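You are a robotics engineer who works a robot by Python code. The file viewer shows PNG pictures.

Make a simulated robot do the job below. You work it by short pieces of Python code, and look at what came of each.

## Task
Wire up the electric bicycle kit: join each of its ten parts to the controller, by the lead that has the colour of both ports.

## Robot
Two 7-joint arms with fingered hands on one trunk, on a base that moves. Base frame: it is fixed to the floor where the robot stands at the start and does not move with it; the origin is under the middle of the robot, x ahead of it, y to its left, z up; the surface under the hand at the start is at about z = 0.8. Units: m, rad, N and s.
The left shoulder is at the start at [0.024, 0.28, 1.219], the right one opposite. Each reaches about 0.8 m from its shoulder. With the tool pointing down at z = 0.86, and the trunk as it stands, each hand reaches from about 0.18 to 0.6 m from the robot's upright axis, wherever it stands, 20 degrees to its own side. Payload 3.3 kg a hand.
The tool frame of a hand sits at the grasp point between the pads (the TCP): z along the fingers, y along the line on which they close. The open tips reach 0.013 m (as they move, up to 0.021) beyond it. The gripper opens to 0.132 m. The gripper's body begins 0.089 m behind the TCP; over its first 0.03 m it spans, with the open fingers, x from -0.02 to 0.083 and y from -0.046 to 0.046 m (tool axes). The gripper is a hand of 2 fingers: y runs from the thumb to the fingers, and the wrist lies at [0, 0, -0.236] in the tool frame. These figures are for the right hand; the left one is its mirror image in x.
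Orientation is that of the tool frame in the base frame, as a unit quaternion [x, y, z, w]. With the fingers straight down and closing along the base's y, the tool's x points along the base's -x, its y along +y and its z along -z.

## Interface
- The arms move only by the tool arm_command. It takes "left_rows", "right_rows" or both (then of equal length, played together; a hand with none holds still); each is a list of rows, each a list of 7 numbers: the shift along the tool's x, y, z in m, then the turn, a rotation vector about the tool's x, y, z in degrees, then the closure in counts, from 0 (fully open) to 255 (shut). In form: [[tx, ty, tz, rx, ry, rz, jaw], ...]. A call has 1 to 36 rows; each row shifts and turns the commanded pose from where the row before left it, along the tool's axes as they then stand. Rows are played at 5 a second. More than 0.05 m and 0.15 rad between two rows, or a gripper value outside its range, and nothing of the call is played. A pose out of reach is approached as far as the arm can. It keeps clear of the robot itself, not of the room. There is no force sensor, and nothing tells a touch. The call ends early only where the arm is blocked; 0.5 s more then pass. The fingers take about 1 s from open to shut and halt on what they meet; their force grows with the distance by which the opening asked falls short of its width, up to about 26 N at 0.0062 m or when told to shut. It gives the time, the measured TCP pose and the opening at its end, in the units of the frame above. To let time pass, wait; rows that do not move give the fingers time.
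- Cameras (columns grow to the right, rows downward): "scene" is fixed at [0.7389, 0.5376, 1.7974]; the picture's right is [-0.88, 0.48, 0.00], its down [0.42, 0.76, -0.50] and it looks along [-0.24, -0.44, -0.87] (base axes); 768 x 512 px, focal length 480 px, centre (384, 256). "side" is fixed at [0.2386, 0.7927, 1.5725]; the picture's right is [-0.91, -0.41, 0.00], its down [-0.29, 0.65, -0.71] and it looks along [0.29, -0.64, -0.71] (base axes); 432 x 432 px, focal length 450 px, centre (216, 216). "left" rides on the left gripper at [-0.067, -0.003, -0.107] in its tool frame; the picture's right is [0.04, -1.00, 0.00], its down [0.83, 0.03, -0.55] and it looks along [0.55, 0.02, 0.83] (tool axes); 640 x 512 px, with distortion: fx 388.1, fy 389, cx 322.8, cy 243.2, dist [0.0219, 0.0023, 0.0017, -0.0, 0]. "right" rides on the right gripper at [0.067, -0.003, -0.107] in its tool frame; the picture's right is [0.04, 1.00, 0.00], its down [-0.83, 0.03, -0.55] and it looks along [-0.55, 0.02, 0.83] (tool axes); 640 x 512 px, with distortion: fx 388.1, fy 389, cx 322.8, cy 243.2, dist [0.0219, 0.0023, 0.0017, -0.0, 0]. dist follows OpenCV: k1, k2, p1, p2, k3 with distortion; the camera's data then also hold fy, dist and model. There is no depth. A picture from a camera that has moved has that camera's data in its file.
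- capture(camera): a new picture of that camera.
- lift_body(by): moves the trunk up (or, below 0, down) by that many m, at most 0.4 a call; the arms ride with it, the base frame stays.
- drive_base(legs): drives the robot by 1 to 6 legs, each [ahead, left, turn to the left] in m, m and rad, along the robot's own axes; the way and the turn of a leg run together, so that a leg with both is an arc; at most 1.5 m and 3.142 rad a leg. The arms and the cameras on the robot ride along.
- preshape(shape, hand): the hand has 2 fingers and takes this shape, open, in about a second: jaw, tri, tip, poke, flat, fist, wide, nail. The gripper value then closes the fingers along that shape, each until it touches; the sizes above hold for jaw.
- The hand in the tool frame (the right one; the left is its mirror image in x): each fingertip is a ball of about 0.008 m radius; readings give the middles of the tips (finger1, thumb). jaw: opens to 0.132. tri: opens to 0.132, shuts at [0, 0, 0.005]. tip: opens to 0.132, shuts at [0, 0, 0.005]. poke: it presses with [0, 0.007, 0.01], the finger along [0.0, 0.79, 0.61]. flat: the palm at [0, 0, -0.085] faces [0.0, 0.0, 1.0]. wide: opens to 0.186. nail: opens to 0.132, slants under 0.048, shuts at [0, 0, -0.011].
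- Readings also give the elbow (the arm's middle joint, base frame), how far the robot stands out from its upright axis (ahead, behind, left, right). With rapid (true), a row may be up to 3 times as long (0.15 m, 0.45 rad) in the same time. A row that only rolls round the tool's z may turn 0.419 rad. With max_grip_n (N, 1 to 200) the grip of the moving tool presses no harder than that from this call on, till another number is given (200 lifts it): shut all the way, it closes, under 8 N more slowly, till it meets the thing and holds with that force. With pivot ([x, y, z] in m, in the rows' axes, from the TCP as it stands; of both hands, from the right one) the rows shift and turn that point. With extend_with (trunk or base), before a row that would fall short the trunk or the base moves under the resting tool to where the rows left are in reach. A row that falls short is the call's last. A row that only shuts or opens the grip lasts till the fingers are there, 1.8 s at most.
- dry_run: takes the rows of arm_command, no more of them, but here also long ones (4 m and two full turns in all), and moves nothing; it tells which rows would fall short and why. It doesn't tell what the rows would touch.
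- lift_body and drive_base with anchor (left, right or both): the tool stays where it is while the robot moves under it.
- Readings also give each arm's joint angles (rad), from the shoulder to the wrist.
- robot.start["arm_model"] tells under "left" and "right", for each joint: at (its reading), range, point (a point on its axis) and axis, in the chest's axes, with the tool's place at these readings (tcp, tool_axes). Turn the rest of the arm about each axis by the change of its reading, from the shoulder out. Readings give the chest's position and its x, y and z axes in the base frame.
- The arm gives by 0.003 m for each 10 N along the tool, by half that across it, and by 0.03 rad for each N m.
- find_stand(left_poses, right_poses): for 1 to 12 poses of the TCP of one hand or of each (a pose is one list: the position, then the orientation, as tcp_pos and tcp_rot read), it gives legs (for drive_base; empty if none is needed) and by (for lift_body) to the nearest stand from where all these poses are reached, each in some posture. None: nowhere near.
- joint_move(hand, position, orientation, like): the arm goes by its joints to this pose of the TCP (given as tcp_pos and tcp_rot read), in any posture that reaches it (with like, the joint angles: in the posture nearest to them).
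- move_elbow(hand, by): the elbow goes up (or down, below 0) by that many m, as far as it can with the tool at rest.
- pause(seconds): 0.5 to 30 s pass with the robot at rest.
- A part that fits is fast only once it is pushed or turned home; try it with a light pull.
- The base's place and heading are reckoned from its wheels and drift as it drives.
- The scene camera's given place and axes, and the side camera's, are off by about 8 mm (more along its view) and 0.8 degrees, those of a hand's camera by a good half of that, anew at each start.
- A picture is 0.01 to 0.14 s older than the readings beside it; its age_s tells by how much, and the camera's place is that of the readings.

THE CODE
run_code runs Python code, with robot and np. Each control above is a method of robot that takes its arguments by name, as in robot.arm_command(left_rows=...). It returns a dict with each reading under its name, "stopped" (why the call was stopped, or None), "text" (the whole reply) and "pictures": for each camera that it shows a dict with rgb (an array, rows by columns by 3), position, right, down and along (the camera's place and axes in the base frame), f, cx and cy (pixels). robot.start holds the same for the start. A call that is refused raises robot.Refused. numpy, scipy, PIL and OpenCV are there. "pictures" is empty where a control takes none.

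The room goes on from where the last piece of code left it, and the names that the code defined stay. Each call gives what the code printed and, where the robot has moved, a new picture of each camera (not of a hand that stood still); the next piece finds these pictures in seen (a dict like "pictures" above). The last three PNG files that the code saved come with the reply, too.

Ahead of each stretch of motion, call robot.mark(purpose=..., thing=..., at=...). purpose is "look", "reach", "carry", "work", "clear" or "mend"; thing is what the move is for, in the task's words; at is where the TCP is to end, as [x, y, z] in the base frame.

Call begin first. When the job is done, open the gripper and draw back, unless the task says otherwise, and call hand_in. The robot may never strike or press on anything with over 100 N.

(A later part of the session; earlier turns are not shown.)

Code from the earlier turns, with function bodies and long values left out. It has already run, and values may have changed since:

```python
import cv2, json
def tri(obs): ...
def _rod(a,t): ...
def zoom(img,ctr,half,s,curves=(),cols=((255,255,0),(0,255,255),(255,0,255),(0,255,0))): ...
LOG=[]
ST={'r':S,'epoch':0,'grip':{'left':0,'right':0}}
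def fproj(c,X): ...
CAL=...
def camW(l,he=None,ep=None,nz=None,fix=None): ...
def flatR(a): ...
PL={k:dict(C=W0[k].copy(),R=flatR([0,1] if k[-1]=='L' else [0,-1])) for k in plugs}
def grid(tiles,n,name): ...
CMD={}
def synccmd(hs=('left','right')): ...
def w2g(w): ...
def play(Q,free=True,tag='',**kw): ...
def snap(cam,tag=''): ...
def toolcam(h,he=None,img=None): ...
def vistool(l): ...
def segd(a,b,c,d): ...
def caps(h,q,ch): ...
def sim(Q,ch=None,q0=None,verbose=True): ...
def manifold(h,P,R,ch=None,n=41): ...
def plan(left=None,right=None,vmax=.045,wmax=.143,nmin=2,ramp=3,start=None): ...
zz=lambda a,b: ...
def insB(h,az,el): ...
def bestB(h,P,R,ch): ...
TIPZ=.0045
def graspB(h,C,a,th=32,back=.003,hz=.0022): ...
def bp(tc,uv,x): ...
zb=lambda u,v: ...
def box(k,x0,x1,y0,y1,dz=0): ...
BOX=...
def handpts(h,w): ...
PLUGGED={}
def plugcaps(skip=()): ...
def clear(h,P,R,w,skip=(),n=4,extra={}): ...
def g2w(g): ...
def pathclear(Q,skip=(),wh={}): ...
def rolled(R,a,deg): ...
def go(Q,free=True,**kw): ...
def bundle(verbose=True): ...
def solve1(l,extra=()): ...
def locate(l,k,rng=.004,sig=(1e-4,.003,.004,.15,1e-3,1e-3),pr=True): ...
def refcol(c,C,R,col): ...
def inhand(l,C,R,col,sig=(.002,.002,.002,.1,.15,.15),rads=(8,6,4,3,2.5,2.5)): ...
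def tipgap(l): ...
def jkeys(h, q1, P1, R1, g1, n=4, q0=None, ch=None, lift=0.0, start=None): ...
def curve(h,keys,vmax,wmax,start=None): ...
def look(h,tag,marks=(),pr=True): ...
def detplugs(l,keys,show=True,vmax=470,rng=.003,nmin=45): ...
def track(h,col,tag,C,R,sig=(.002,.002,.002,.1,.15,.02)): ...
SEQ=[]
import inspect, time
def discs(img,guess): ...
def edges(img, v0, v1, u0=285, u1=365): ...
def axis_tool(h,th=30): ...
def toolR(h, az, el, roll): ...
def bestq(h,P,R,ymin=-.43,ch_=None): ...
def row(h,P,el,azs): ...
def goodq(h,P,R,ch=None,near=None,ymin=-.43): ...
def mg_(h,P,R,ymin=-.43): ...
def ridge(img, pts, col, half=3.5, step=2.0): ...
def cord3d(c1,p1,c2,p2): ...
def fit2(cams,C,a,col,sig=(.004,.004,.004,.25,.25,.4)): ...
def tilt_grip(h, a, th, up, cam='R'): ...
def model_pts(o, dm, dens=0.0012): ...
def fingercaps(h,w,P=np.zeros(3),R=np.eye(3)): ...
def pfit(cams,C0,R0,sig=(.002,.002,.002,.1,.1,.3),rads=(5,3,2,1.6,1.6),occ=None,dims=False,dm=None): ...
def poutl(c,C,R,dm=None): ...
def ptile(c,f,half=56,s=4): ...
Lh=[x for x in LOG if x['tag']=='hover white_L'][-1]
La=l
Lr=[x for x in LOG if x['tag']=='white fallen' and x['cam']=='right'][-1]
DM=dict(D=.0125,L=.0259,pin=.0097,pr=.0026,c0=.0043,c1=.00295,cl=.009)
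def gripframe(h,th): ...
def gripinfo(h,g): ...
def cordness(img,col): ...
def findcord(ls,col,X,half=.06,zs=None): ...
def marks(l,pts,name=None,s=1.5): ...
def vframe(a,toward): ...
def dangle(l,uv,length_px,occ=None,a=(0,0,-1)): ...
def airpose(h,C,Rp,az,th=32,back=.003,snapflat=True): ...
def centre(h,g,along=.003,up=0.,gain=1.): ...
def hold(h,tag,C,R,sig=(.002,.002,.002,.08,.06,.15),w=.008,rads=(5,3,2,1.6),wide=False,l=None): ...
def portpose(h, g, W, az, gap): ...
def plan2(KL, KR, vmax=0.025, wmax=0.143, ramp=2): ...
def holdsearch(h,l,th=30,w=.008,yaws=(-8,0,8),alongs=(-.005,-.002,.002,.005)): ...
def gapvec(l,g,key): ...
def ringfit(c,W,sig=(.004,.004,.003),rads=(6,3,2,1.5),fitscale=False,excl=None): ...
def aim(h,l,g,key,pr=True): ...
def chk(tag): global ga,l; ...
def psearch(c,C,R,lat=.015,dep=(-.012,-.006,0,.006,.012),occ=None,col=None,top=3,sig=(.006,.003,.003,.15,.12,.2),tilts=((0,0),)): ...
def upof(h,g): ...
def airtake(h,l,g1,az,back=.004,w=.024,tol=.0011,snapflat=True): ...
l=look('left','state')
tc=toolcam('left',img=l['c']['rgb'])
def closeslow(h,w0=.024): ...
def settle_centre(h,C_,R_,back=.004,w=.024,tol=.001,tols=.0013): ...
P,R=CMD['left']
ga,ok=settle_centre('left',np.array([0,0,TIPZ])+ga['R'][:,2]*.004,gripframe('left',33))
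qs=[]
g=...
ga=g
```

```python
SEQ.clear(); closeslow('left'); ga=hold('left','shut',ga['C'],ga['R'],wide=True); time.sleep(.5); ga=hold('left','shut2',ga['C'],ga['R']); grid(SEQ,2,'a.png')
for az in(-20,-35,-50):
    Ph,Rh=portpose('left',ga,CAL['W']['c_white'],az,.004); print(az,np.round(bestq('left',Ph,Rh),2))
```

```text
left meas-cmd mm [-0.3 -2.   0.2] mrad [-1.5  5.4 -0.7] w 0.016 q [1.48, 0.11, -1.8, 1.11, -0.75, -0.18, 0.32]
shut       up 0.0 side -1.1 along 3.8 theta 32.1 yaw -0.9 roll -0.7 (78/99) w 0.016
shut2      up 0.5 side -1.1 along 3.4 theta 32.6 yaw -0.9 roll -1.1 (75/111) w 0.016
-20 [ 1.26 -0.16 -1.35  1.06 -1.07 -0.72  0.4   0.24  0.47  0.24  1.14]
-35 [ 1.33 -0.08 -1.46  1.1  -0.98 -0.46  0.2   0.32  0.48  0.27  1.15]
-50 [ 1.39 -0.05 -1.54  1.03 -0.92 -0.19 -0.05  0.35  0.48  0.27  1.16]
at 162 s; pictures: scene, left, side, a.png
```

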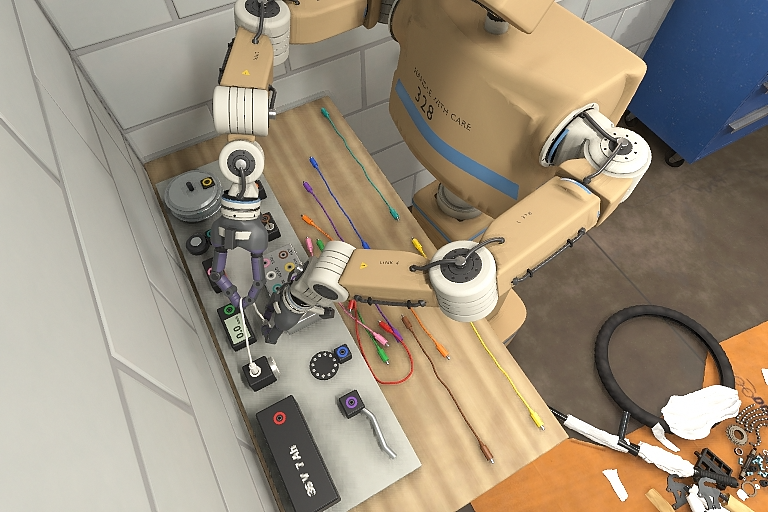

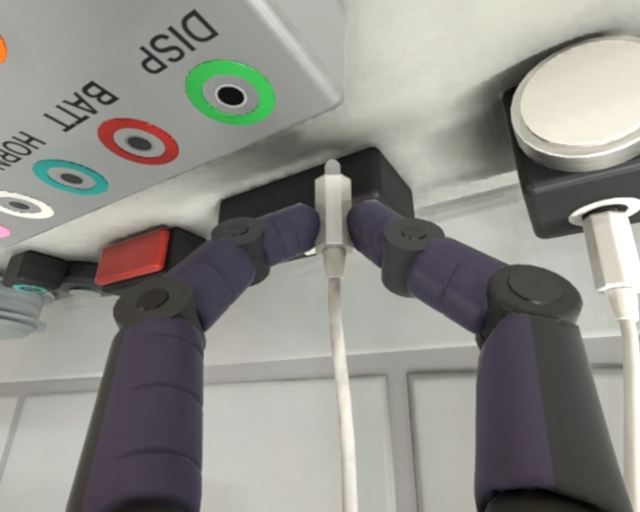

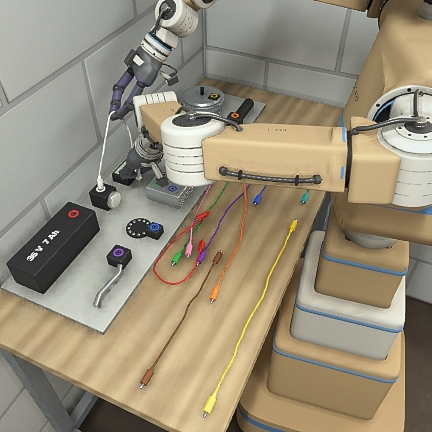

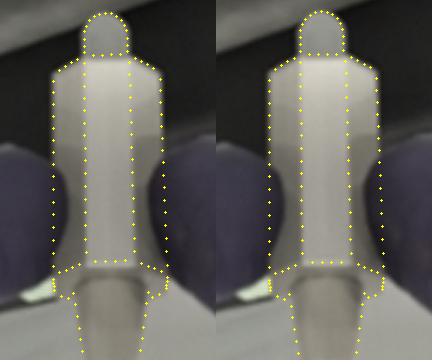

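```python
Ph,Rh=portpose('left',ga,CAL['W']['c_white'],-35,.005); P,R=CMD['left']
KL=[(P+[-.003,-.008,.035],R,255),(Ph+[.008,.02,.022],Rh,255),(Ph,Rh,255)]
KR=[(np.array([.792,.11,1.04]),insB('right',58,46),255),(np.array([.795,.088,1.015]),insB('right',72,42),255),(np.array([.797,.08,1.0]),insB('right',76,40),255)]
Q=plan2(KL,KR,.02); sim(Q); pathclear(Q)
print([round(float(np.linalg.norm(a[0]+[0,0,.016]-b[0])),3) for a,b in zip(Q['left'],Q['right'])])
robot.mark(purpose='carry',thing='white lead, second plug',at=Ph.tolist())
r=play(Q); l=look('left','over port'); ga=hold('left','over port',ga['C'],ga['R'],l=l); e,a=aim('left',l,ga,'c_white'); grid([ga['tile']],1,'a.png')
```

```text
left rows 10 err 0.0000 margin 0.31 (row 9 q2) end [1.45, -0.09, -1.68, 1.14, -0.89, -0.32, 0.38] elbow y 0.26..0.33 zmin 1.18
right rows 10 err 0.0000 margin 0.42 (row 0 q2) end [1.6, 0.19, -1.73, 0.92, -0.6, 0.41, -0.22] elbow y -0.26..-0.21 zmin 1.22
arm gap min 0.012 at row 3, end 0.038
left least clearance ((20.8, 'ctrl', 'tnail'), 9) end (20.8, 'ctrl', 'tnail')
right least clearance ((45.9, 'wall', 'tmid'), 9) end (45.9, 'wall', 'tmid')
[0.156, 0.14, 0.124, 0.123, 0.125, 0.13, 0.137, 0.144, 0.152, 0.156]
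left meas-cmd mm [ 0.8 -1.4  1.1] mrad [-0.7  7.3 -1.7] w 0.0162 q [1.5, -0.1, -1.76, 1.15, -0.85, -0.26, 0.45]
right meas-cmd mm [1.7 0.8 1.5] mrad [ 4.8 -1.  -3.1] w 0.0 q [1.61, 0.21, -1.75, 0.96, -0.57, 0.39, -0.2]
left marks ['c_brown', 'c_yellow', 'c_pink', 'c_white', 'c_teal', 'c_red', 'p_green'] [] err 0.38 nz [ 0.5 -0.9  1.2  0.1 -0.1 -0.1]
over port  up 0.6 side -1.1 along 3.1 theta 33.2 yaw -0.5 roll -1.4 (81/110) w 0.0162
tip-port mm [ 0.3 -1.2  6.1] tilt deg [-1.1 -0. ] ring 87 [-0.3  0.   0.3]
at 165 s; pictures: scene, right, left, side, a.png
```

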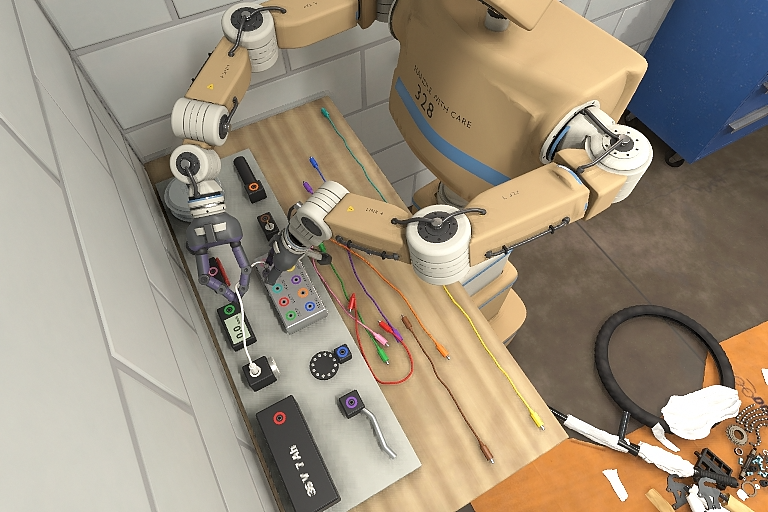

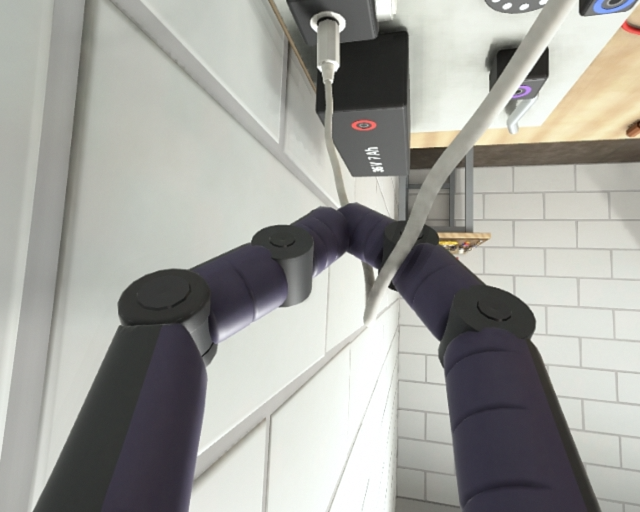

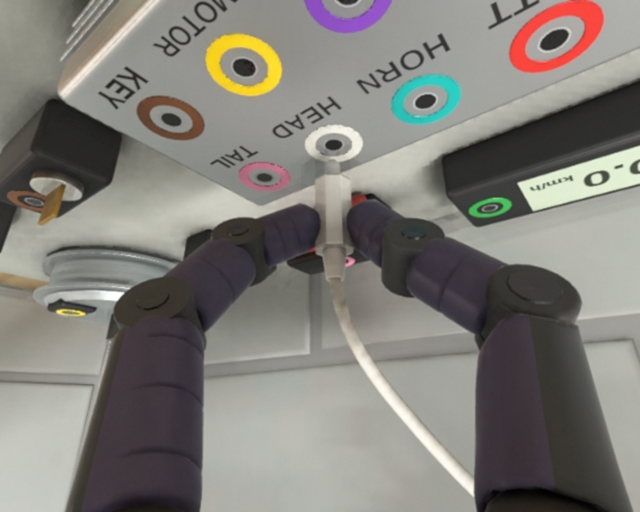

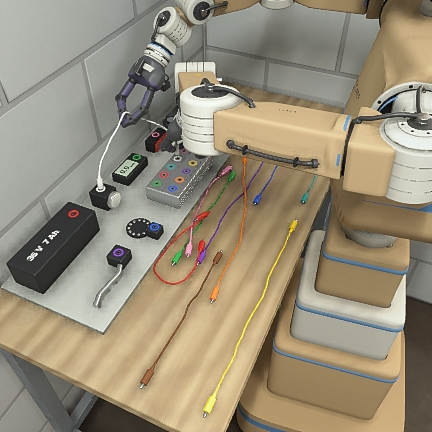

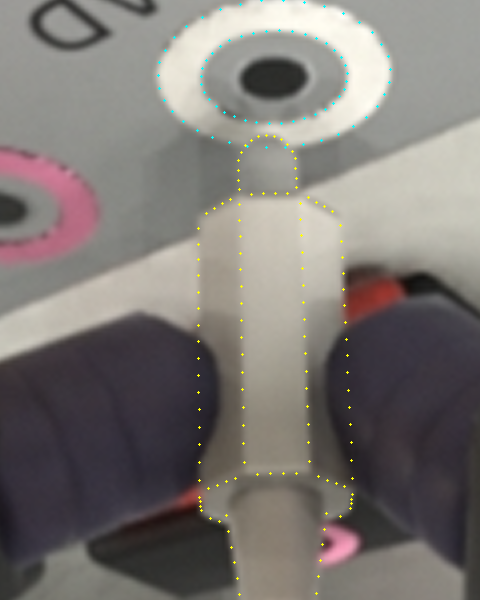

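```python
def insert(h,key,g,e,a,tiles):
    # e: pin tip minus port; enters the hole, looks, pushes home
    P,R=CMD[h]; P1=P-[e[0],e[1],0]+[0,0,-(e[2]-.002)*.8]; P2=P-e+[0,0,-.003]
    play({h:[(P1,R,255.),(P2,R,255.)]},free=False)
    l=look(h,'entering',pr=False); g=hold(h,'entering',g['C'],g['R'],l=l); e,a=aim(h,l,g,key); tiles.append(g['tile']); return g,e,a,l
def pushhome(h,key,g,e,a,tiles,extra=.008):
    P,R=CMD[h]; d=DM['pin']+e[2]+extra; lat=np.r_[a[:2]*.018-e[:2]*.5,0]; n=3
    play({h:[(P+lat*min(1,(i+1)/2)+[0,0,-d*(i+1)/n],R,255.) for i in range(n)]},free=False)
    l=look(h,'home',pr=False); g=hold(h,'home',g['C'],g['R'],l=l); e,a=aim(h,l,g,key); tiles.append(zoom(l['c']['rgb'],(325,195),(40,50),6)); return g,e,a,l
robot.mark(purpose='work',thing='white lead into the controller port',at=(CMD['left'][0]-[0,0,.016]).tolist())
tl=[]; ga,e,a,l=insert('left','c_white',ga,e,a,tl)
if np.linalg.norm(e[:2])<.002 and e[2]<0: ga,e,a,l=pushhome('left','c_white',ga,e,a,tl)
grid(tl,2,'a.png')
```

```text
left meas-cmd mm [ 0.7 -1.8  1.9] mrad [-0.6  6.2 -1.4] w 0.0163 q [1.48, -0.1, -1.77, 1.14, -0.83, -0.27, 0.44]
entering   up 0.1 side -1.1 along 3.0 theta 32.2 yaw -0.3 roll -1.4 (84/108) w 0.0163
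tip-port mm [ 0.6 -0.5 -2.2] tilt deg [-0.4 -0.8] ring 68 [-0.2 -0.   0.2]
left meas-cmd mm [ 2.5 -2.1  7.8] mrad [-5.4  1.1  1.7] w 0.017 q [1.46, -0.11, -1.78, 1.12, -0.81, -0.28, 0.41]
home       up 1.8 side -1.1 along 1.7 theta 34.8 yaw 0.5 roll -2.0 (69/99) w 0.017
tip-port mm [-1.6  0.5 -9.4] tilt deg [-2.8 -0.1] ring 23 [-0.7  0.4  0.5]
at 168 s; pictures: scene, left, side, a.png
```

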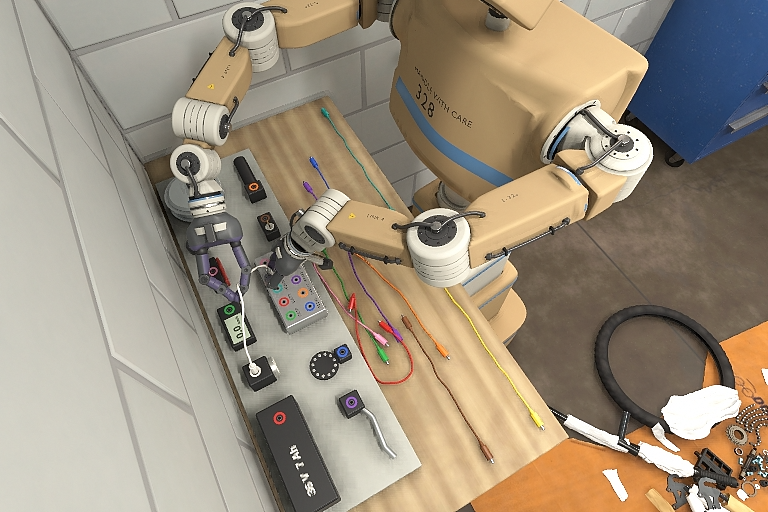

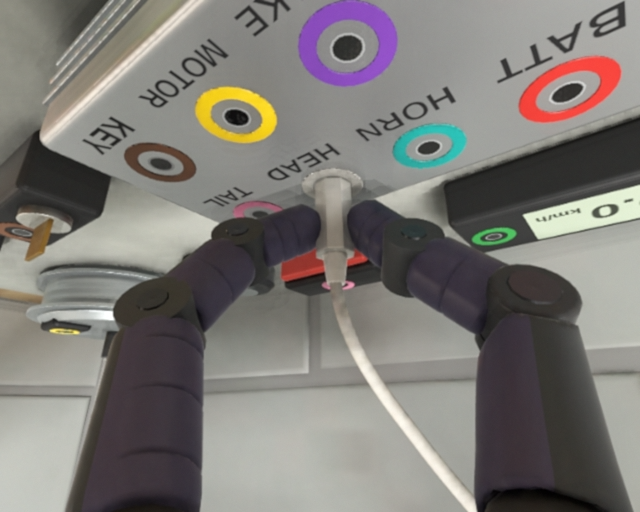

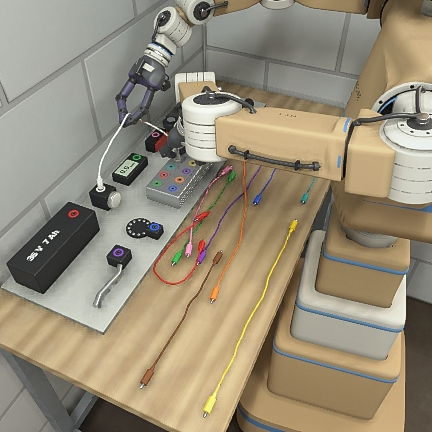

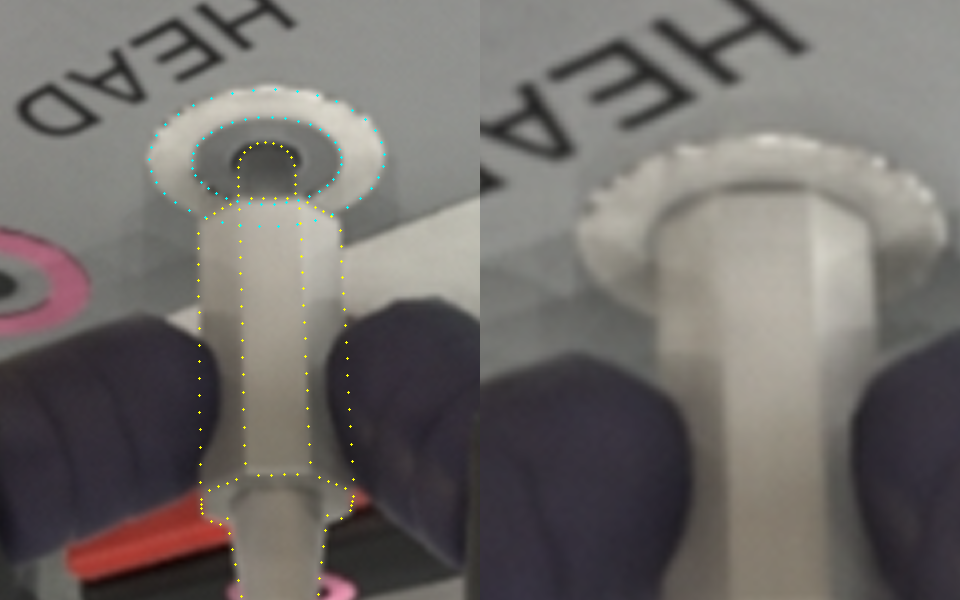

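```python
def release(h,key,g,tiles,lag,w=.024):
    P,R=CMD[h]; play({h:[(P+lag*.6,R,255.),(P+lag+[0,0,.003],R,255.)]},free=False)
    l=look(h,'pulled',pr=False); g=hold(h,'pulled',g['C'],g['R'],l=l); e,a=aim(h,l,g,key); tiles.append(zoom(l['c']['rgb'],(325,195),(40,50),6))
    if e[2]<-.007: play({h:[(P+lag+[0,0,.002],R,w2g(w))]},free=False); PLUGGED[key]=1
    return g,e,l
ga,e,l=release('left','c_white',ga,tl,np.array([.0015,-.0005,.006])); grid(tl[-2:],2,'b.png')
cams3=[camW(Lh),camW(La),camW(Lr)]; tl2=[]
gB=None
for a_ in([.55,.75,-.35],[.6,.8,-.1],[.5,.7,-.5]):
    g=psearch(cams3[1],np.array([.585,.119,.811]),vframe(a_,[0,0,1]),lat=.008,col='red'); g=pfit(cams3,g['C'],g['R'],(.004,.004,.004,.2,.2,.3),rads=(8,5,3,2,1.6))
    if gB is None or g['good']>gB['good']: gB=g
gA=pfit(cams3[:2],np.array([.546,.2,.808]),vframe([.277,-.944,-.179],[0,0,1]),(.004,.004,.004,.1,.1,.3),rads=(8,5,3,2,1.6))
for g in(gA,gB): print(np.round(g['C'],4),np.round(g['R'][:,2],3),g['good'],g['n'])
grid([ptile(c_,gB,(70,50),3.7) for c_ in cams3],3,'a.png')
```

```text
left meas-cmd mm [ 1.1 -1.6 -0.1] mrad [-2.9  7.  -0.1] w 0.0169 q [1.46, -0.11, -1.78, 1.12, -0.82, -0.27, 0.42]
pulled     up 1.2 side -1.0 along 2.5 theta 39.3 yaw 0.3 roll -2.5 (66/95) w 0.0169
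tip-port mm [-3.1  1.4 -9.1] tilt deg [-6.6  2.9] ring 22 [-0.7  0.3  0.5]
left meas-cmd mm [ 0.2 -0.8 -0.4] mrad [-3.5  5.1  0. ] w 0.0214 q [1.46, -0.11, -1.78, 1.12, -0.82, -0.27, 0.41]
[0.5455 0.2017 0.8073] [ 0.277 -0.943 -0.183] 110 242
[0.5842 0.1185 0.8105] [ 0.577  0.737 -0.353] 197 412
at 172 s; pictures: scene, left, side, b.png, a.png
```

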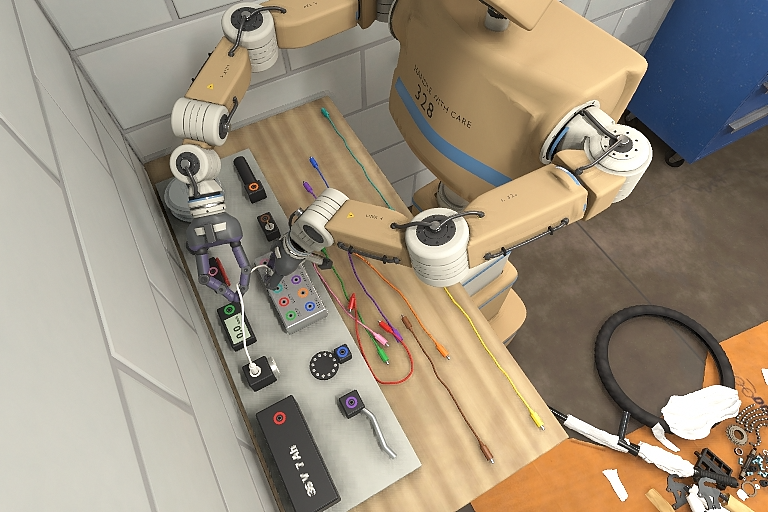

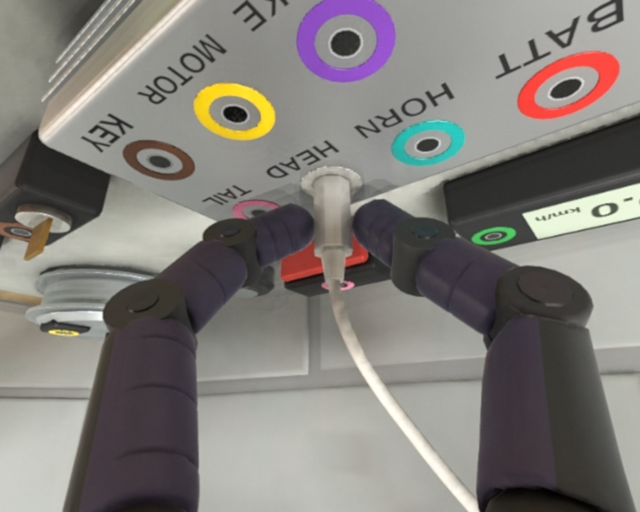

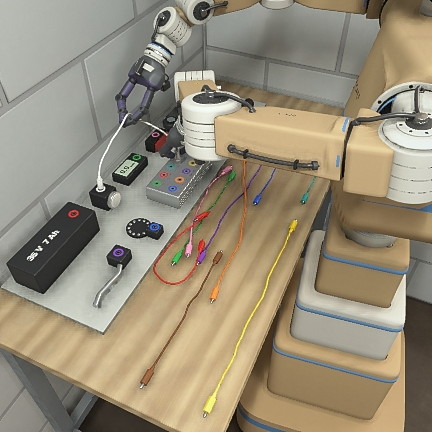

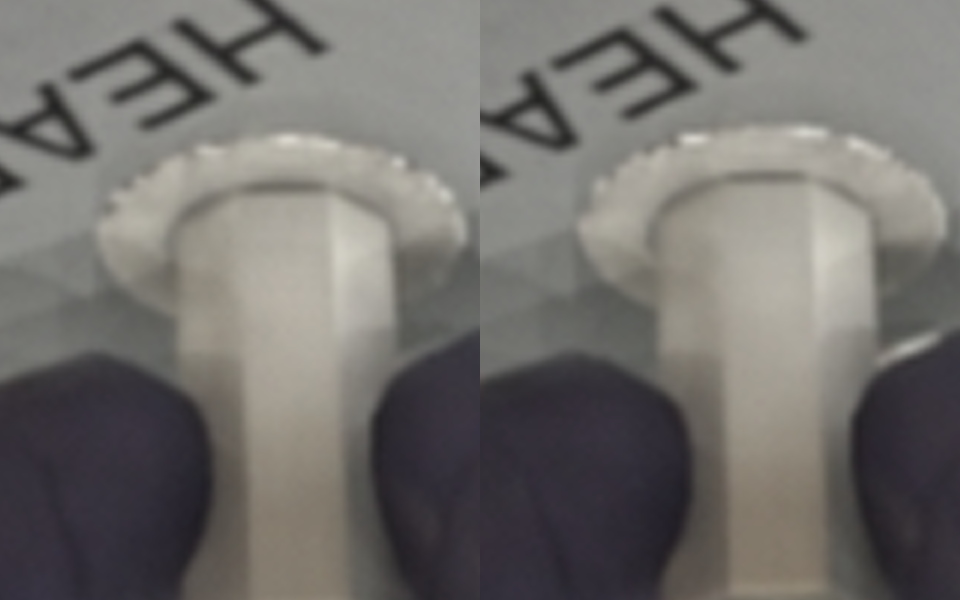

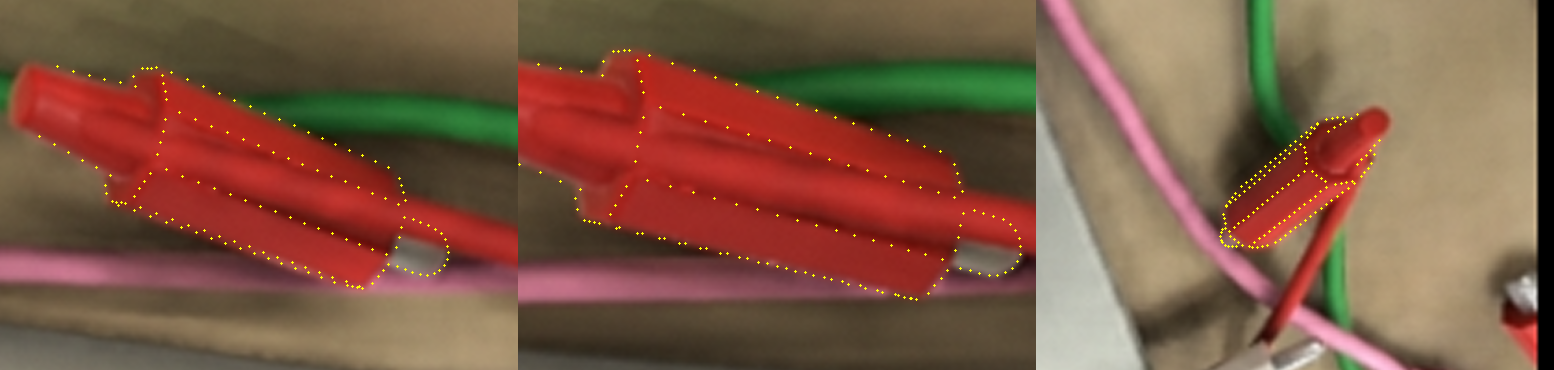

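```python
PL['red_R'].update(C=gB['C'],R=gB['R']); PL['red_L'].update(C=gA['C'],R=gA['R']); PL['pink_L'].update(C=np.array([.5662,.2224,.8062]),R=flatR([-.33,.944,0]))
aB=gB['R'][:,2]; print(np.round(gB['R'],2))
for th in(35,50,65,80,95):
    s=''
    for cam in'RB':
        for ro in(-15,0,15):
            R=rolled(tilt_grip('left',aB,th,[0,0,1],cam),aB,ro); P=gB['C']-aB*.004-R[:,2]*TIPZ; o=bestq('left',P,R); s+=' | %s%+3d '%(cam,ro)+('m%.2f q7 %4.1f ez %.2f'%(o[7],o[6],o[10]) if o is not None else '.'.ljust(21))
    print(th,np.round(R[:,2],2),s)
R=tilt_grip('left',aB,50,[0,0,1],'R'); print(clear('left',gB['C']-aB*.004-R[:,2]*TIPZ,R,.024,skip=('red_R',)))
```

```text
[[-0.5   0.64  0.58]
 [ 0.66 -0.14  0.74]
 [ 0.56  0.75 -0.35]]
35 [ 0.24  0.54 -0.81]  | R-15 m0.12 q7  0.7 ez 0.99 | R +0 m0.05 q7  0.4 ez 1.00 | R+15 .                     | B-15 m0.12 q7 -2.5 ez 0.99 | B +0 m0.05 q7 -2.8 ez 1.00 | B+15 .                    
50 [ 0.05  0.39 -0.92]  | R-15 m0.21 q7  0.2 ez 0.97 | R +0 m0.11 q7  2.4 ez 1.20 | R+15 .                     | B-15 m0.21 q7 -0.4 ez 1.21 | B +0 m0.11 q7 -0.8 ez 1.20 | B+15 .                    
65 [-0.13  0.21 -0.97]  | R-15 m0.48 q7  2.5 ez 1.21 | R +0 m0.29 q7  2.2 ez 1.21 | R+15 .                     | B-15 m0.47 q7 -0.7 ez 1.21 | B +0 m0.29 q7 -0.9 ez 1.21 | B+15 .                    
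80 [-0.31  0.02 -0.95]  | R-15 m0.46 q7  2.1 ez 1.16 | R +0 m0.41 q7  2.1 ez 1.20 | R+15 m0.05 q7  0.6 ez 1.10 | B-15 m0.53 q7 -1.0 ez 1.17 | B +0 m0.42 q7 -1.1 ez 1.20 | B+15 m0.07 q7 -2.5 ez 1.11
95 [-0.46 -0.17 -0.87]  | R-15 m0.53 q7  1.8 ez 1.15 | R +0 m0.44 q7  1.8 ez 1.18 | R+15 m0.08 q7  0.0 ez 1.09 | B-15 m0.51 q7 -1.3 ez 1.15 | B +0 m0.44 q7 -1.3 ez 1.18 | B+15 m0.04 q7  3.0 ez 1.08
[(1.6, 'table', 'fnail'), (12.1, 'plate', 'fdist'), (25.0, 'ctrl', 'fmid'), (63.7, 'pink_L.rel', 'tnail')]
at 172 s; pictures: none, as the robot has not moved
```

```python
synccmd()
Rg=rolled(tilt_grip('left',aB,72,[0,0,1],'B'),aB,-5); Pg=gB['C']-aB*.005-Rg[:,2]*TIPZ; Ph=Pg-Rg[:,2]*.035
P,R=CMD['left']; d0=R[:,2]*[1,1,0]; d0/=np.linalg.norm(d0); Pr,Rr=CMD['right']
KL=[(P-d0*.012+[0,0,.008],R,w2g(.032)),(np.array([.655,.035,.91]),insB('left',-60,68),w2g(.03)),(Ph+[.005,-.01,.045],Rg,w2g(.024)),(Ph,Rg,w2g(.024))]
KR=[(Pr+[.008,-.004,-.004],Rr,w2g(.04)),(Pr+[-.002,-.06,.035],Rr,w2g(.05)),(np.array([.70,-.05,1.03]),insB('right',62,45),w2g(.05)),(np.array([.62,0.,.96]),insB('right',60,45),w2g(.05))]
Q=plan2(KL,KR,.03); sim(Q); pathclear(Q,skip=('c_white',))
```

```text
left rows 19 err 0.0000 margin 0.33 (row 0 q2) end [1.69, 0.05, -2.05, 1.54, -1.01, 0.1, -0.84] elbow y 0.27..0.31 zmin 1.18
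right rows 19 err 0.0000 margin 0.36 (row 18 q4) end [1.46, 0.63, -1.62, 2.16, -0.79, -0.54, 0.35] elbow y -0.43..-0.26 zmin 1.19
arm gap min 0.053 at row 0, end 0.070
left least clearance ((10.0, 'ctrl', 'tnail'), 0) end (32.8, 'ctrl', 'tknuck')
right least clearance ((26.6, 'wall', 'tmid'), 1) end (95.5, 'ctrl', 'tnail')
at 172 s; pictures: none, as the robot has not moved
```

```python
KR[-1]=(np.array([.63,0.,.96]),insB('right',54,45),w2g(.05))
Q=plan2(KL,KR,.03); sim(Q)
robot.mark(purpose='clear',thing='white lead',at=KL[1][0].tolist())
r=play({h:Q[h][:8] for h in Q},free=False) if False else None
r=play({'left':[(P,R,w2g(.03))],'right':[(Pr,Rr,w2g(.035))]},free=False)
Q=plan2(KL,KR,.03)
robot.mark(purpose='reach',thing='red lead',at=Pg.tolist())
r=play(Q)
l=look('left','hover red'); lr=look('right','watch'); c=camW(l); cr=camW(lr)
g=psearch(c,gB['C'],gB['R'],lat=.006,dep=(-.003,0,.003),col='red',occ=fingercaps('left',.024,*vistool(l))); print(np.round(g['C'],4),np.round(g['R'][:,2],3),g['good'])
grid([ptile(c,g,(80,70),5)],1,'a.png')
```

```text
left rows 18 err 0.0000 margin 0.34 (row 0 q2) end [1.69, 0.05, -2.05, 1.55, -1.0, 0.1, -0.84] elbow y 0.27..0.31 zmin 1.18
right rows 18 err 0.0000 margin 0.36 (row 17 q4) end [1.49, 0.58, -1.64, 2.15, -0.84, -0.62, 0.49] elbow y -0.43..-0.26 zmin 1.20
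arm gap min 0.054 at row 0, end 0.073
left meas-cmd mm [ 0.   0.2 -0.2] mrad [ 0.6  1.8 -0.2] w 0.0302 q [1.46, -0.11, -1.78, 1.12, -0.82, -0.27, 0.41]
right meas-cmd mm [ 0.1  0.  -0.1] mrad [0. 0. 0.] w 0.0339 q [1.61, 0.21, -1.75, 0.96, -0.57, 0.39, -0.2]
left meas-cmd mm [-1. -0.  1.] mrad [-0.7  2.2 -0.7] w 0.0236 q [1.75, 0.02, -2.13, 1.58, -0.92, 0.14, -0.78]
right meas-cmd mm [ 0.5 -1.7 -1.3] mrad [-2.2  2.8  3.6] w 0.0503 q [1.58, 0.58, -1.77, 2.17, -0.75, -0.61, 0.53]
left marks [] [] err 0 nz [0. 0. 0. 0. 0. 0.]
right marks ['c_purple', 'c_orange', 'c_blue', 'c_teal', 'c_red', 'c_green', 'p_green', 'p_white'] [] err 0.42 nz [-0.5 -1.4 -0.7 -1.1 -1.  -0.1]
[0.5852 0.118  0.8098] [ 0.613  0.698 -0.369] 58
at 178 s; pictures: scene, right, left, side, a.png
```

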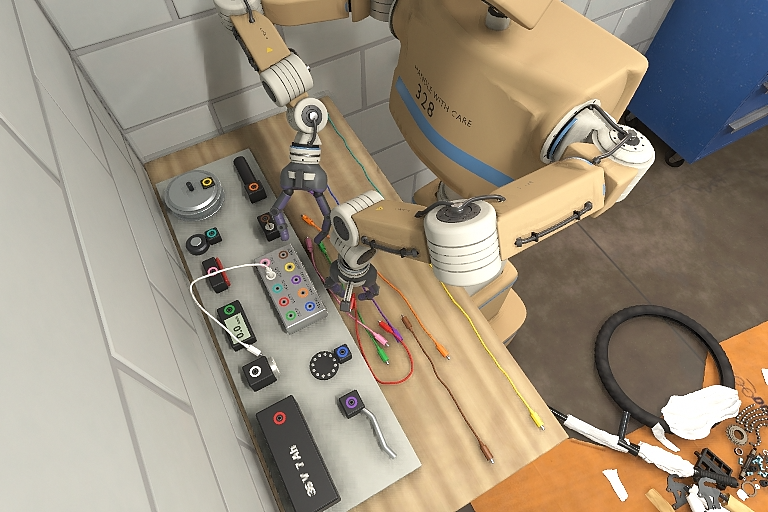

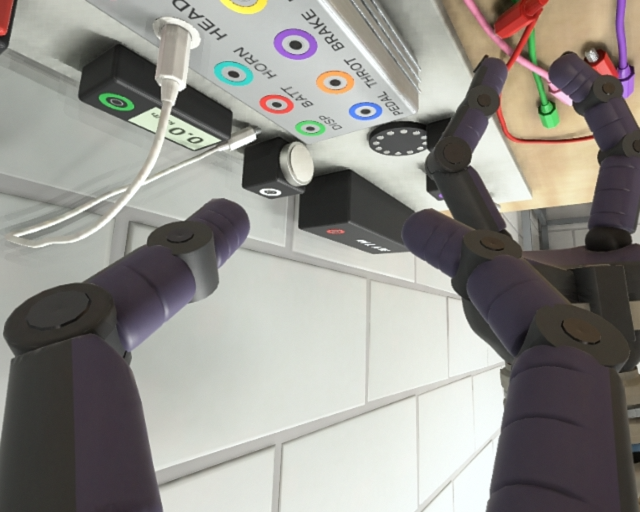

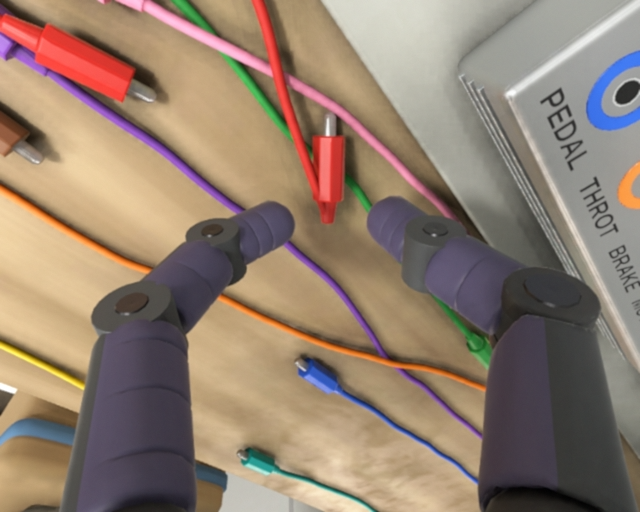

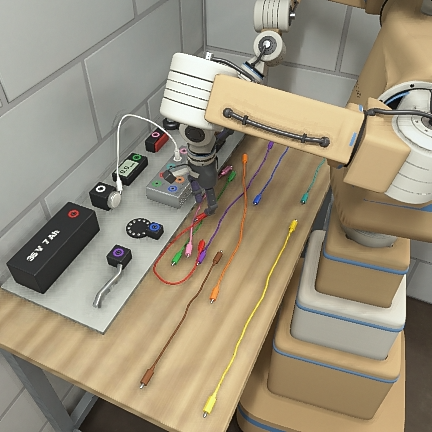

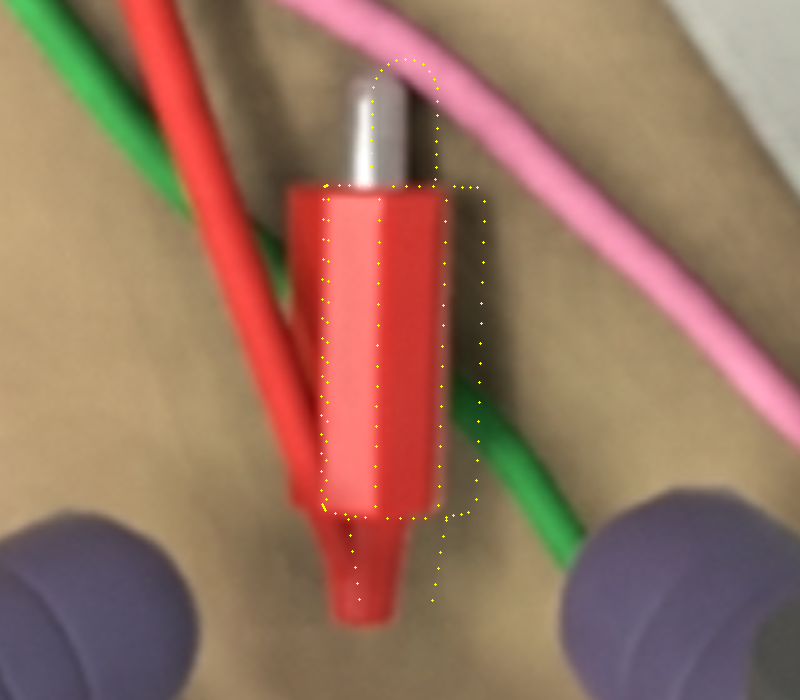

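```python
PLUGGED.pop('p_white'); ls_=snap('scene','out'); lsd=snap('side','out'); cs=camW(ls_); cd=camW(lsd)
A=tri([(cr,(232,145)),(cs,(252,347)),(cd,(116,178))]); B=tri([(cr,(255,133)),(cs,(262,353)),(cd,(119,188))]); print(A,B)
a_=B[0]-A[0]; gW=psearch(cr,(A[0]+B[0])/2,vframe(a_,[0,-1,0]),lat=.008,tilts=((0,0),(12,0),(-12,0),(0,15),(0,-15))); gW=pfit([cr,cs,cd],gW['C'],gW['R'],(.005,.005,.005,.2,.2,.3),rads=(3,2,1.6)); print(np.round(gW['C'],4),np.round(gW['R'][:,2],3),gW['good'])
grid([ptile(cr,gW,50,5),ptile(cs,gW,25,10),ptile(cd,gW,25,10)],3,'a.png')
```

```text
(array([0.81599732, 0.11731096, 0.83808711]), [array([-0.2,  5.1]), array([-2.5, -0.1]), array([2. , 2.5])]) (array([0.80268223, 0.13188458, 0.82239736]), [array([0.2, 3.9]), array([-2.1, -0.7]), array([1.3, 2.2])])
[0.8144 0.1235 0.8244] [-0.478  0.66  -0.579] 208
at 178 s; pictures: a.png
```

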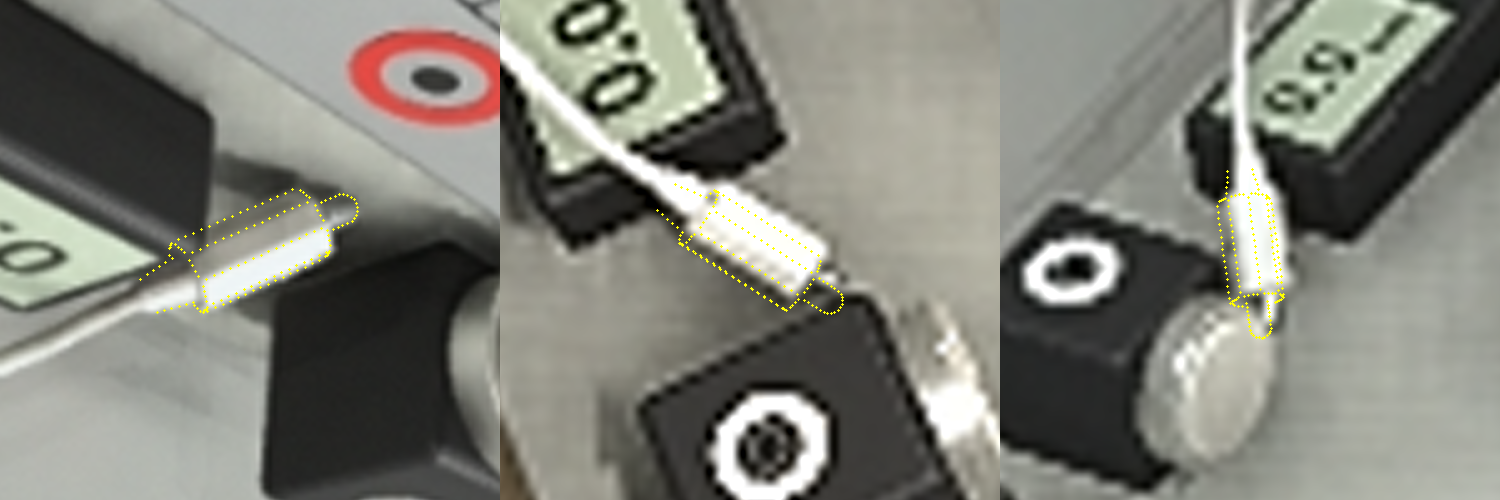

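```python
ps=ridge(cs['rgb'],np.array([(262,265),(240,265),(215,271),(198,279),(191,289),(196,303),(213,319),(232,335),(246,345)]),'white',2.5,1.)
pd=ridge(cd['rgb'],np.array([(175,150),(165,135),(150,122),(135,115),(124,116),(119,127),(117,145),(116,170)]),'white',2.5,1.5)
CW=cord3d(cd,pd,cs,ps); s_=np.r_[0,np.cumsum(np.linalg.norm(np.diff(CW,axis=0),axis=1))]; print(np.round(np.c_[s_,CW][::4],3))
marks(lr,CW[::3],'a.png',1.3)
```

```text
[[ 0.     0.761 -0.086  0.813]
 [ 0.066  0.744 -0.048  0.864]
 [ 0.107  0.739 -0.024  0.897]
 [ 0.131  0.743 -0.013  0.917]
 [ 0.146  0.753 -0.011  0.928]
 [ 0.162  0.764 -0.008  0.939]
 [ 0.178  0.779 -0.009  0.944]
 [ 0.194  0.795 -0.01   0.946]
 [ 0.212  0.812 -0.012  0.947]
 [ 0.231  0.831 -0.014  0.946]
 [ 0.252  0.852 -0.017  0.942]
 [ 0.268  0.865 -0.01   0.937]
 [ 0.284  0.868  0.002  0.929]
 [ 0.301  0.867  0.015  0.918]
 [ 0.317  0.864  0.027  0.907]
 [ 0.332  0.859  0.037  0.897]
 [ 0.348  0.853  0.049  0.889]
 [ 0.363  0.847  0.061  0.881]
 [ 0.378  0.842  0.071  0.871]
 [ 0.394  0.837  0.082  0.862]
 [ 0.411  0.832  0.094  0.851]]
at 178 s; pictures: a.png
```

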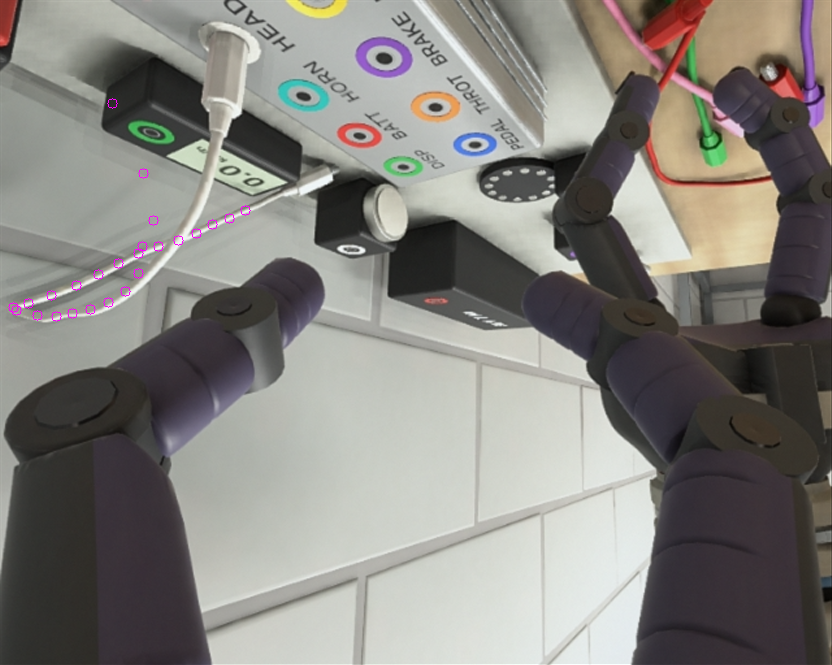

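```python
LA=[x for x in LOG if x['tag']=='white fallen' and x['cam']=='right'][-1]; LB=[x for x in LOG if x['tag']=='cord' and x['cam']=='right'][-1]; LC=[x for x in LOG if x['tag']=='dangle' and x['cam']=='left'][-1]
def wallview(l,x,y0=-.1,y1=.35,z0=.8,z1=1.05,s=1500):
    yy,zz=np.meshgrid(np.arange(y1,y0,-1/s),np.arange(z1,z0,-1/s)); u=fproj(camW(l),np.stack([0*yy+x,yy,zz],-1)).astype(np.float32); return cv2.remap(l['c']['rgb'],u[...,0],u[...,1],cv2.INTER_LINEAR)
def edge(im): g=im.astype(np.float32).mean(2); return cv2.GaussianBlur(g,(0,0),2)-cv2.GaussianBlur(g,(0,0),8)
for x in np.arange(.87,.905,.003):
    A_,B_=wallview(LA,x),wallview(LC,x); m=(A_.min(2)>110)&(B_.min(2)>110); m=cv2.erode(m.astype(np.uint8),np.ones((31,31)))>0; a_,b_=edge(A_)[m],edge(B_)[m]; print(round(x,3),round(float(np.corrcoef(a_,b_)[0,1]),2),end='; ')
print()
for az in(0,15,30):
    for el in(45,52,58):
        R=insB('right',az,el); P=np.array([.851,-.016,.942])+R[:,2]*(.022-TIPZ); o=bestq('right',P,R); print(az,el,np.round(P,3),None if o is None else np.round(o,2),clear('right',P,R,.034,n=2))
```

```text
0.87 0.21; 0.873 0.23; 0.876 0.22; 0.879 0.2; 0.882 0.18; 0.885 0.36; 0.888 0.37; 0.891 0.36; 0.894 0.14; 0.897 0.12; 0.9 0.21; 0.903 0.25; 
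0 45 [ 0.863 -0.016  0.93 ] [ 1.18  0.02 -1.07  0.93 -0.67 -1.09  0.15  0.42  0.54 -0.22  1.12] [(9.2, 'wall', 'fnail'), (36.5, 'c_white.cord', 'cam')]
0 52 [ 0.862 -0.016  0.928] [ 1.2  -0.06 -0.88  0.75 -0.71 -1.1   0.    0.34  0.54 -0.2   1.13] [(11.8, 'wall', 'fnail'), (49.5, 'c_white.cord', 'cam')]
0 58 [ 0.86  -0.016  0.927] [ 1.22 -0.14 -0.68  0.59 -0.62 -1.15 -0.25  0.26  0.53 -0.18  1.14] [(14.2, 'wall', 'fnail'), (61.0, 'c_white.cord', 'cam')]
15 45 [ 0.863 -0.013  0.93 ] [ 0.93  0.05 -0.68  1.12 -0.42 -1.1  -0.6   0.45  0.51 -0.24  1.06] [(3.2, 'wall', 'tnail'), (45.7, 'c_white.cord', 'cam')]
15 52 [ 0.861 -0.013  0.928] [ 1.22  0.05 -0.95  0.84 -0.86 -0.87 -0.05  0.45  0.55 -0.23  1.14] [(5.4, 'wall', 'tnail'), (56.9, 'c_white.cord', 'cam')]
15 58 [ 0.86  -0.014  0.927] [ 1.28 -0.05 -0.81  0.58 -0.88 -0.89 -0.2   0.35  0.55 -0.2   1.16] [(7.6, 'wall', 'tnail'), (67.2, 'c_white.cord', 'cam')]
30 45 [ 0.862 -0.01   0.93 ] [ 0.91  0.06 -0.48  1.09 -0.65 -0.95 -0.8   0.47  0.51 -0.25  1.06] [(-1.2, 'wall', 'tnail'), (66.2, 'c_white.cord', 'cam')]
30 52 [ 0.86  -0.011  0.928] [ 1.09  0.05 -0.58  0.87 -0.84 -0.91 -0.6   0.45  0.54 -0.24  1.11] [(0.8, 'wall', 'tnail'), (74.6, 'c_white.cord', 'cam')]
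30 58 [ 0.859 -0.011  0.927] [ 1.35 -0.01 -0.92  0.51 -0.97 -0.61 -0.35  0.39  0.55 -0.21  1.17] [(2.7, 'wall', 'tnail'), (73.0, 'disp', 'fnail')]
at 178 s; pictures: none, as the robot has not moved
```

```python
import inspect,time
from PIL import Image
ls=snap('scene'); ld=snap('side'); lr=snap('right'); ll=snap('left')
Image.fromarray(cv2.resize(ls['c']['rgb'],None,fx=2,fy=2,interpolation=cv2.INTER_CUBIC)).save('/tmp/a.png')
Image.fromarray(cv2.resize(ld['c']['rgb'],None,fx=2.5,fy=2.5,interpolation=cv2.INTER_CUBIC)).save('/tmp/b.png')
Image.fromarray(np.hstack([ll['c']['rgb'],lr['c']['rgb']])).save('/tmp/c.png')
print(BOX); print(DM); print(TIPZ); print({k:np.round(v,4).tolist() for k,v in CAL['W'].items()})
for k,v in PL.items(): print(k,{a:(np.round(b,4).tolist() if isinstance(b,np.ndarray) and b.size<=3 else '..') for a,b in v.items()} if isinstance(v,dict) else v)
```

```text
{'plate': (0.6185, 0.875, -0.425, 0.48, np.float64(0.8101942872771757)), 'ctrl': (0.6425, 0.7325, -0.0675, 0.1215, np.float64(0.8521230769207697)), 'keyblk': (0.651, 0.683, -0.178, -0.116, np.float64(0.8443720361354021)), 'key': (0.664, 0.672, -0.139, -0.123, 0.869), 'throttle': (np.float64(0.640210717236173), np.float64(0.676210717236173), np.float64(-0.3930471321109041), np.float64(-0.2400471321109041), np.float64(0.8521668045937115)), 'motor': (0.722, 0.852, -0.395, -0.265, np.float64(0.8563480951056875)), 'motorport': (np.float64(0.739171795735959), np.float64(0.7671717957359591), np.float64(-0.33201413297374566), np.float64(-0.30401413297374563), np.float64(0.8623480951056876)), 'axle': (0.781, 0.795, -0.337, -0.323, 0.89), 'horn': (np.float64(0.7792096352389668), np.float64(0.8512096352389669), np.float64(-0.20997184712260195), np.float64(-0.16597184712260196), np.float64(0.838249768522293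)), 'tail': (np.float64(0.8015356183864034), np.float64(0.8375356183864034), np.float64(-0.11582413015910342), np.float64(-0.04982413015910342), np.float64(0.8478189274064195)), 'disp': (np.float64(0.7970548642890412), np.float64(0.8490548642890412), np.float64(0.0011625151945549132), np.float64(0.09816251519455492), np.float64(0.8404171535303273)), 'head': (np.float64(0.7829946480415518), np.float64(0.8469946480415519), np.float64(0.1529924560350831), np.float64(0.2009924560350831), np.float64(0.8588913410537413)), 'batt': (np.float64(0.7733288344200606), np.float64(0.8533288344200607), np.float64(0.26528141772771596), np.float64(0.467281417727716), np.float64(0.876904008837951)), 'pedal': (np.float64(0.6391486392851892), np.float64(0.6671486392851892), np.float64(0.20352293832322466), np.float64(0.23152293832322468), np.float64(0.8381491402788269)), 'brake': (np.float64(0.6651017637144674), np.float64(0.7011017637144674), np.float64(0.2997758661769757), np.float64(0.33577586617697575), np.float64(0.8423613251893048)), 'wall': (0.885, 1.2, -1, 1, 3)}
{'D': 0.0125, 'L': 0.0259, 'pin': 0.0097, 'pr': 0.0026, 'c0': 0.0043, 'c1': 0.00295, 'cl': 0.009}
0.0045
{'c_brown': [0.6706, -0.0445, 0.8519], 'c_yellow': [0.6707, -0.0085, 0.8519], 'c_purple': [0.6707, 0.0275, 0.8519], 'c_orange': [0.6708, 0.0635, 0.8519], 'c_blue': [0.6707, 0.0995, 0.8519], 'c_pink': [0.7148, -0.0445, 0.8519], 'c_white': [0.7148, -0.0084, 0.852], 'c_teal': [0.7148, 0.0274, 0.8519], 'c_red': [0.7148, 0.0635, 0.8519], 'c_green': [0.7148, 0.0995, 0.8519], 'p_yellow': [0.7535, -0.3179, 0.862], 'p_orange': [0.6585, -0.2578, 0.8519], 'p_brown': [0.6685, -0.1626, 0.8442], 'p_teal': [0.7938, -0.1879, 0.8378], 'p_pink': [0.8237, -0.0827, 0.848], 'p_green': [0.8237, 0.0184, 0.8401], 'p_white': [0.823, 0.177, 0.8579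], 'p_red': [0.8139, 0.2877, 0.8769], 'p_blue': [0.6538, 0.2179, 0.838], 'p_purple': [0.6838, 0.3181, 0.8424]}
teal_R {'C': [0.3816, -0.4491, 0.8065], 'R': '..'}
teal_L {'C': [0.3799, -0.0479, 0.8065], 'R': '..'}
yellow_R {'C': [0.3768, 0.0545, 0.8065], 'R': '..'}
yellow_L {'C': [0.377, 0.5181, 0.8065], 'R': '..'}
red_R {'C': [0.5842, 0.1185, 0.8105], 'R': '..', 'gone': '..', 'moved': '..'}
red_L {'C': [0.5455, 0.2017, 0.8073], 'R': '..', 'moved': '..', 'gone': '..'}
white_R {'C': [0.829, -0.062, 0.854], 'R': '..', 'moved': '..', 'gone': '..'}
white_L {'C': [0.6083, 0.1678, 0.8171], 'R': '..', 'moved': '..', 'gone': '..'}
blue_R {'C': [0.4857, -0.2967, 0.8065], 'R': '..'}
blue_L {'C': [0.4858, 0.0062, 0.8065], 'R': '..'}
purple_R {'C': [0.5338, -0.2278, 0.8065], 'R': '..'}
purple_L {'C': [0.5336, 0.232, 0.8065], 'R': '..'}
orange_R {'C': [0.5761, -0.1359, 0.8065], 'R': '..'}
orange_L {'C': [0.4642, 0.3077, 0.8065], 'R': '..'}
green_R {'C': [0.5793, -0.0525, 0.8064], 'R': '..', 'moved': '..'}
green_L {'C': [0.5799, 0.259, 0.8065], 'R': '..'}
pink_R {'C': [0.602, -0.074, 0.8064], 'R': '..', 'moved': '..', 'gone': '..'}
pink_L {'C': [0.5662, 0.2224, 0.8062], 'R': '..', 'moved': '..', 'gone': '..'}
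brown_R {'C': [0.498, 0.2145, 0.8065], 'R': '..'}
brown_L {'C': [0.4988, 0.5195, 0.8065], 'R': '..'}
at 178 s; pictures: a.png, b.png, c.png
```

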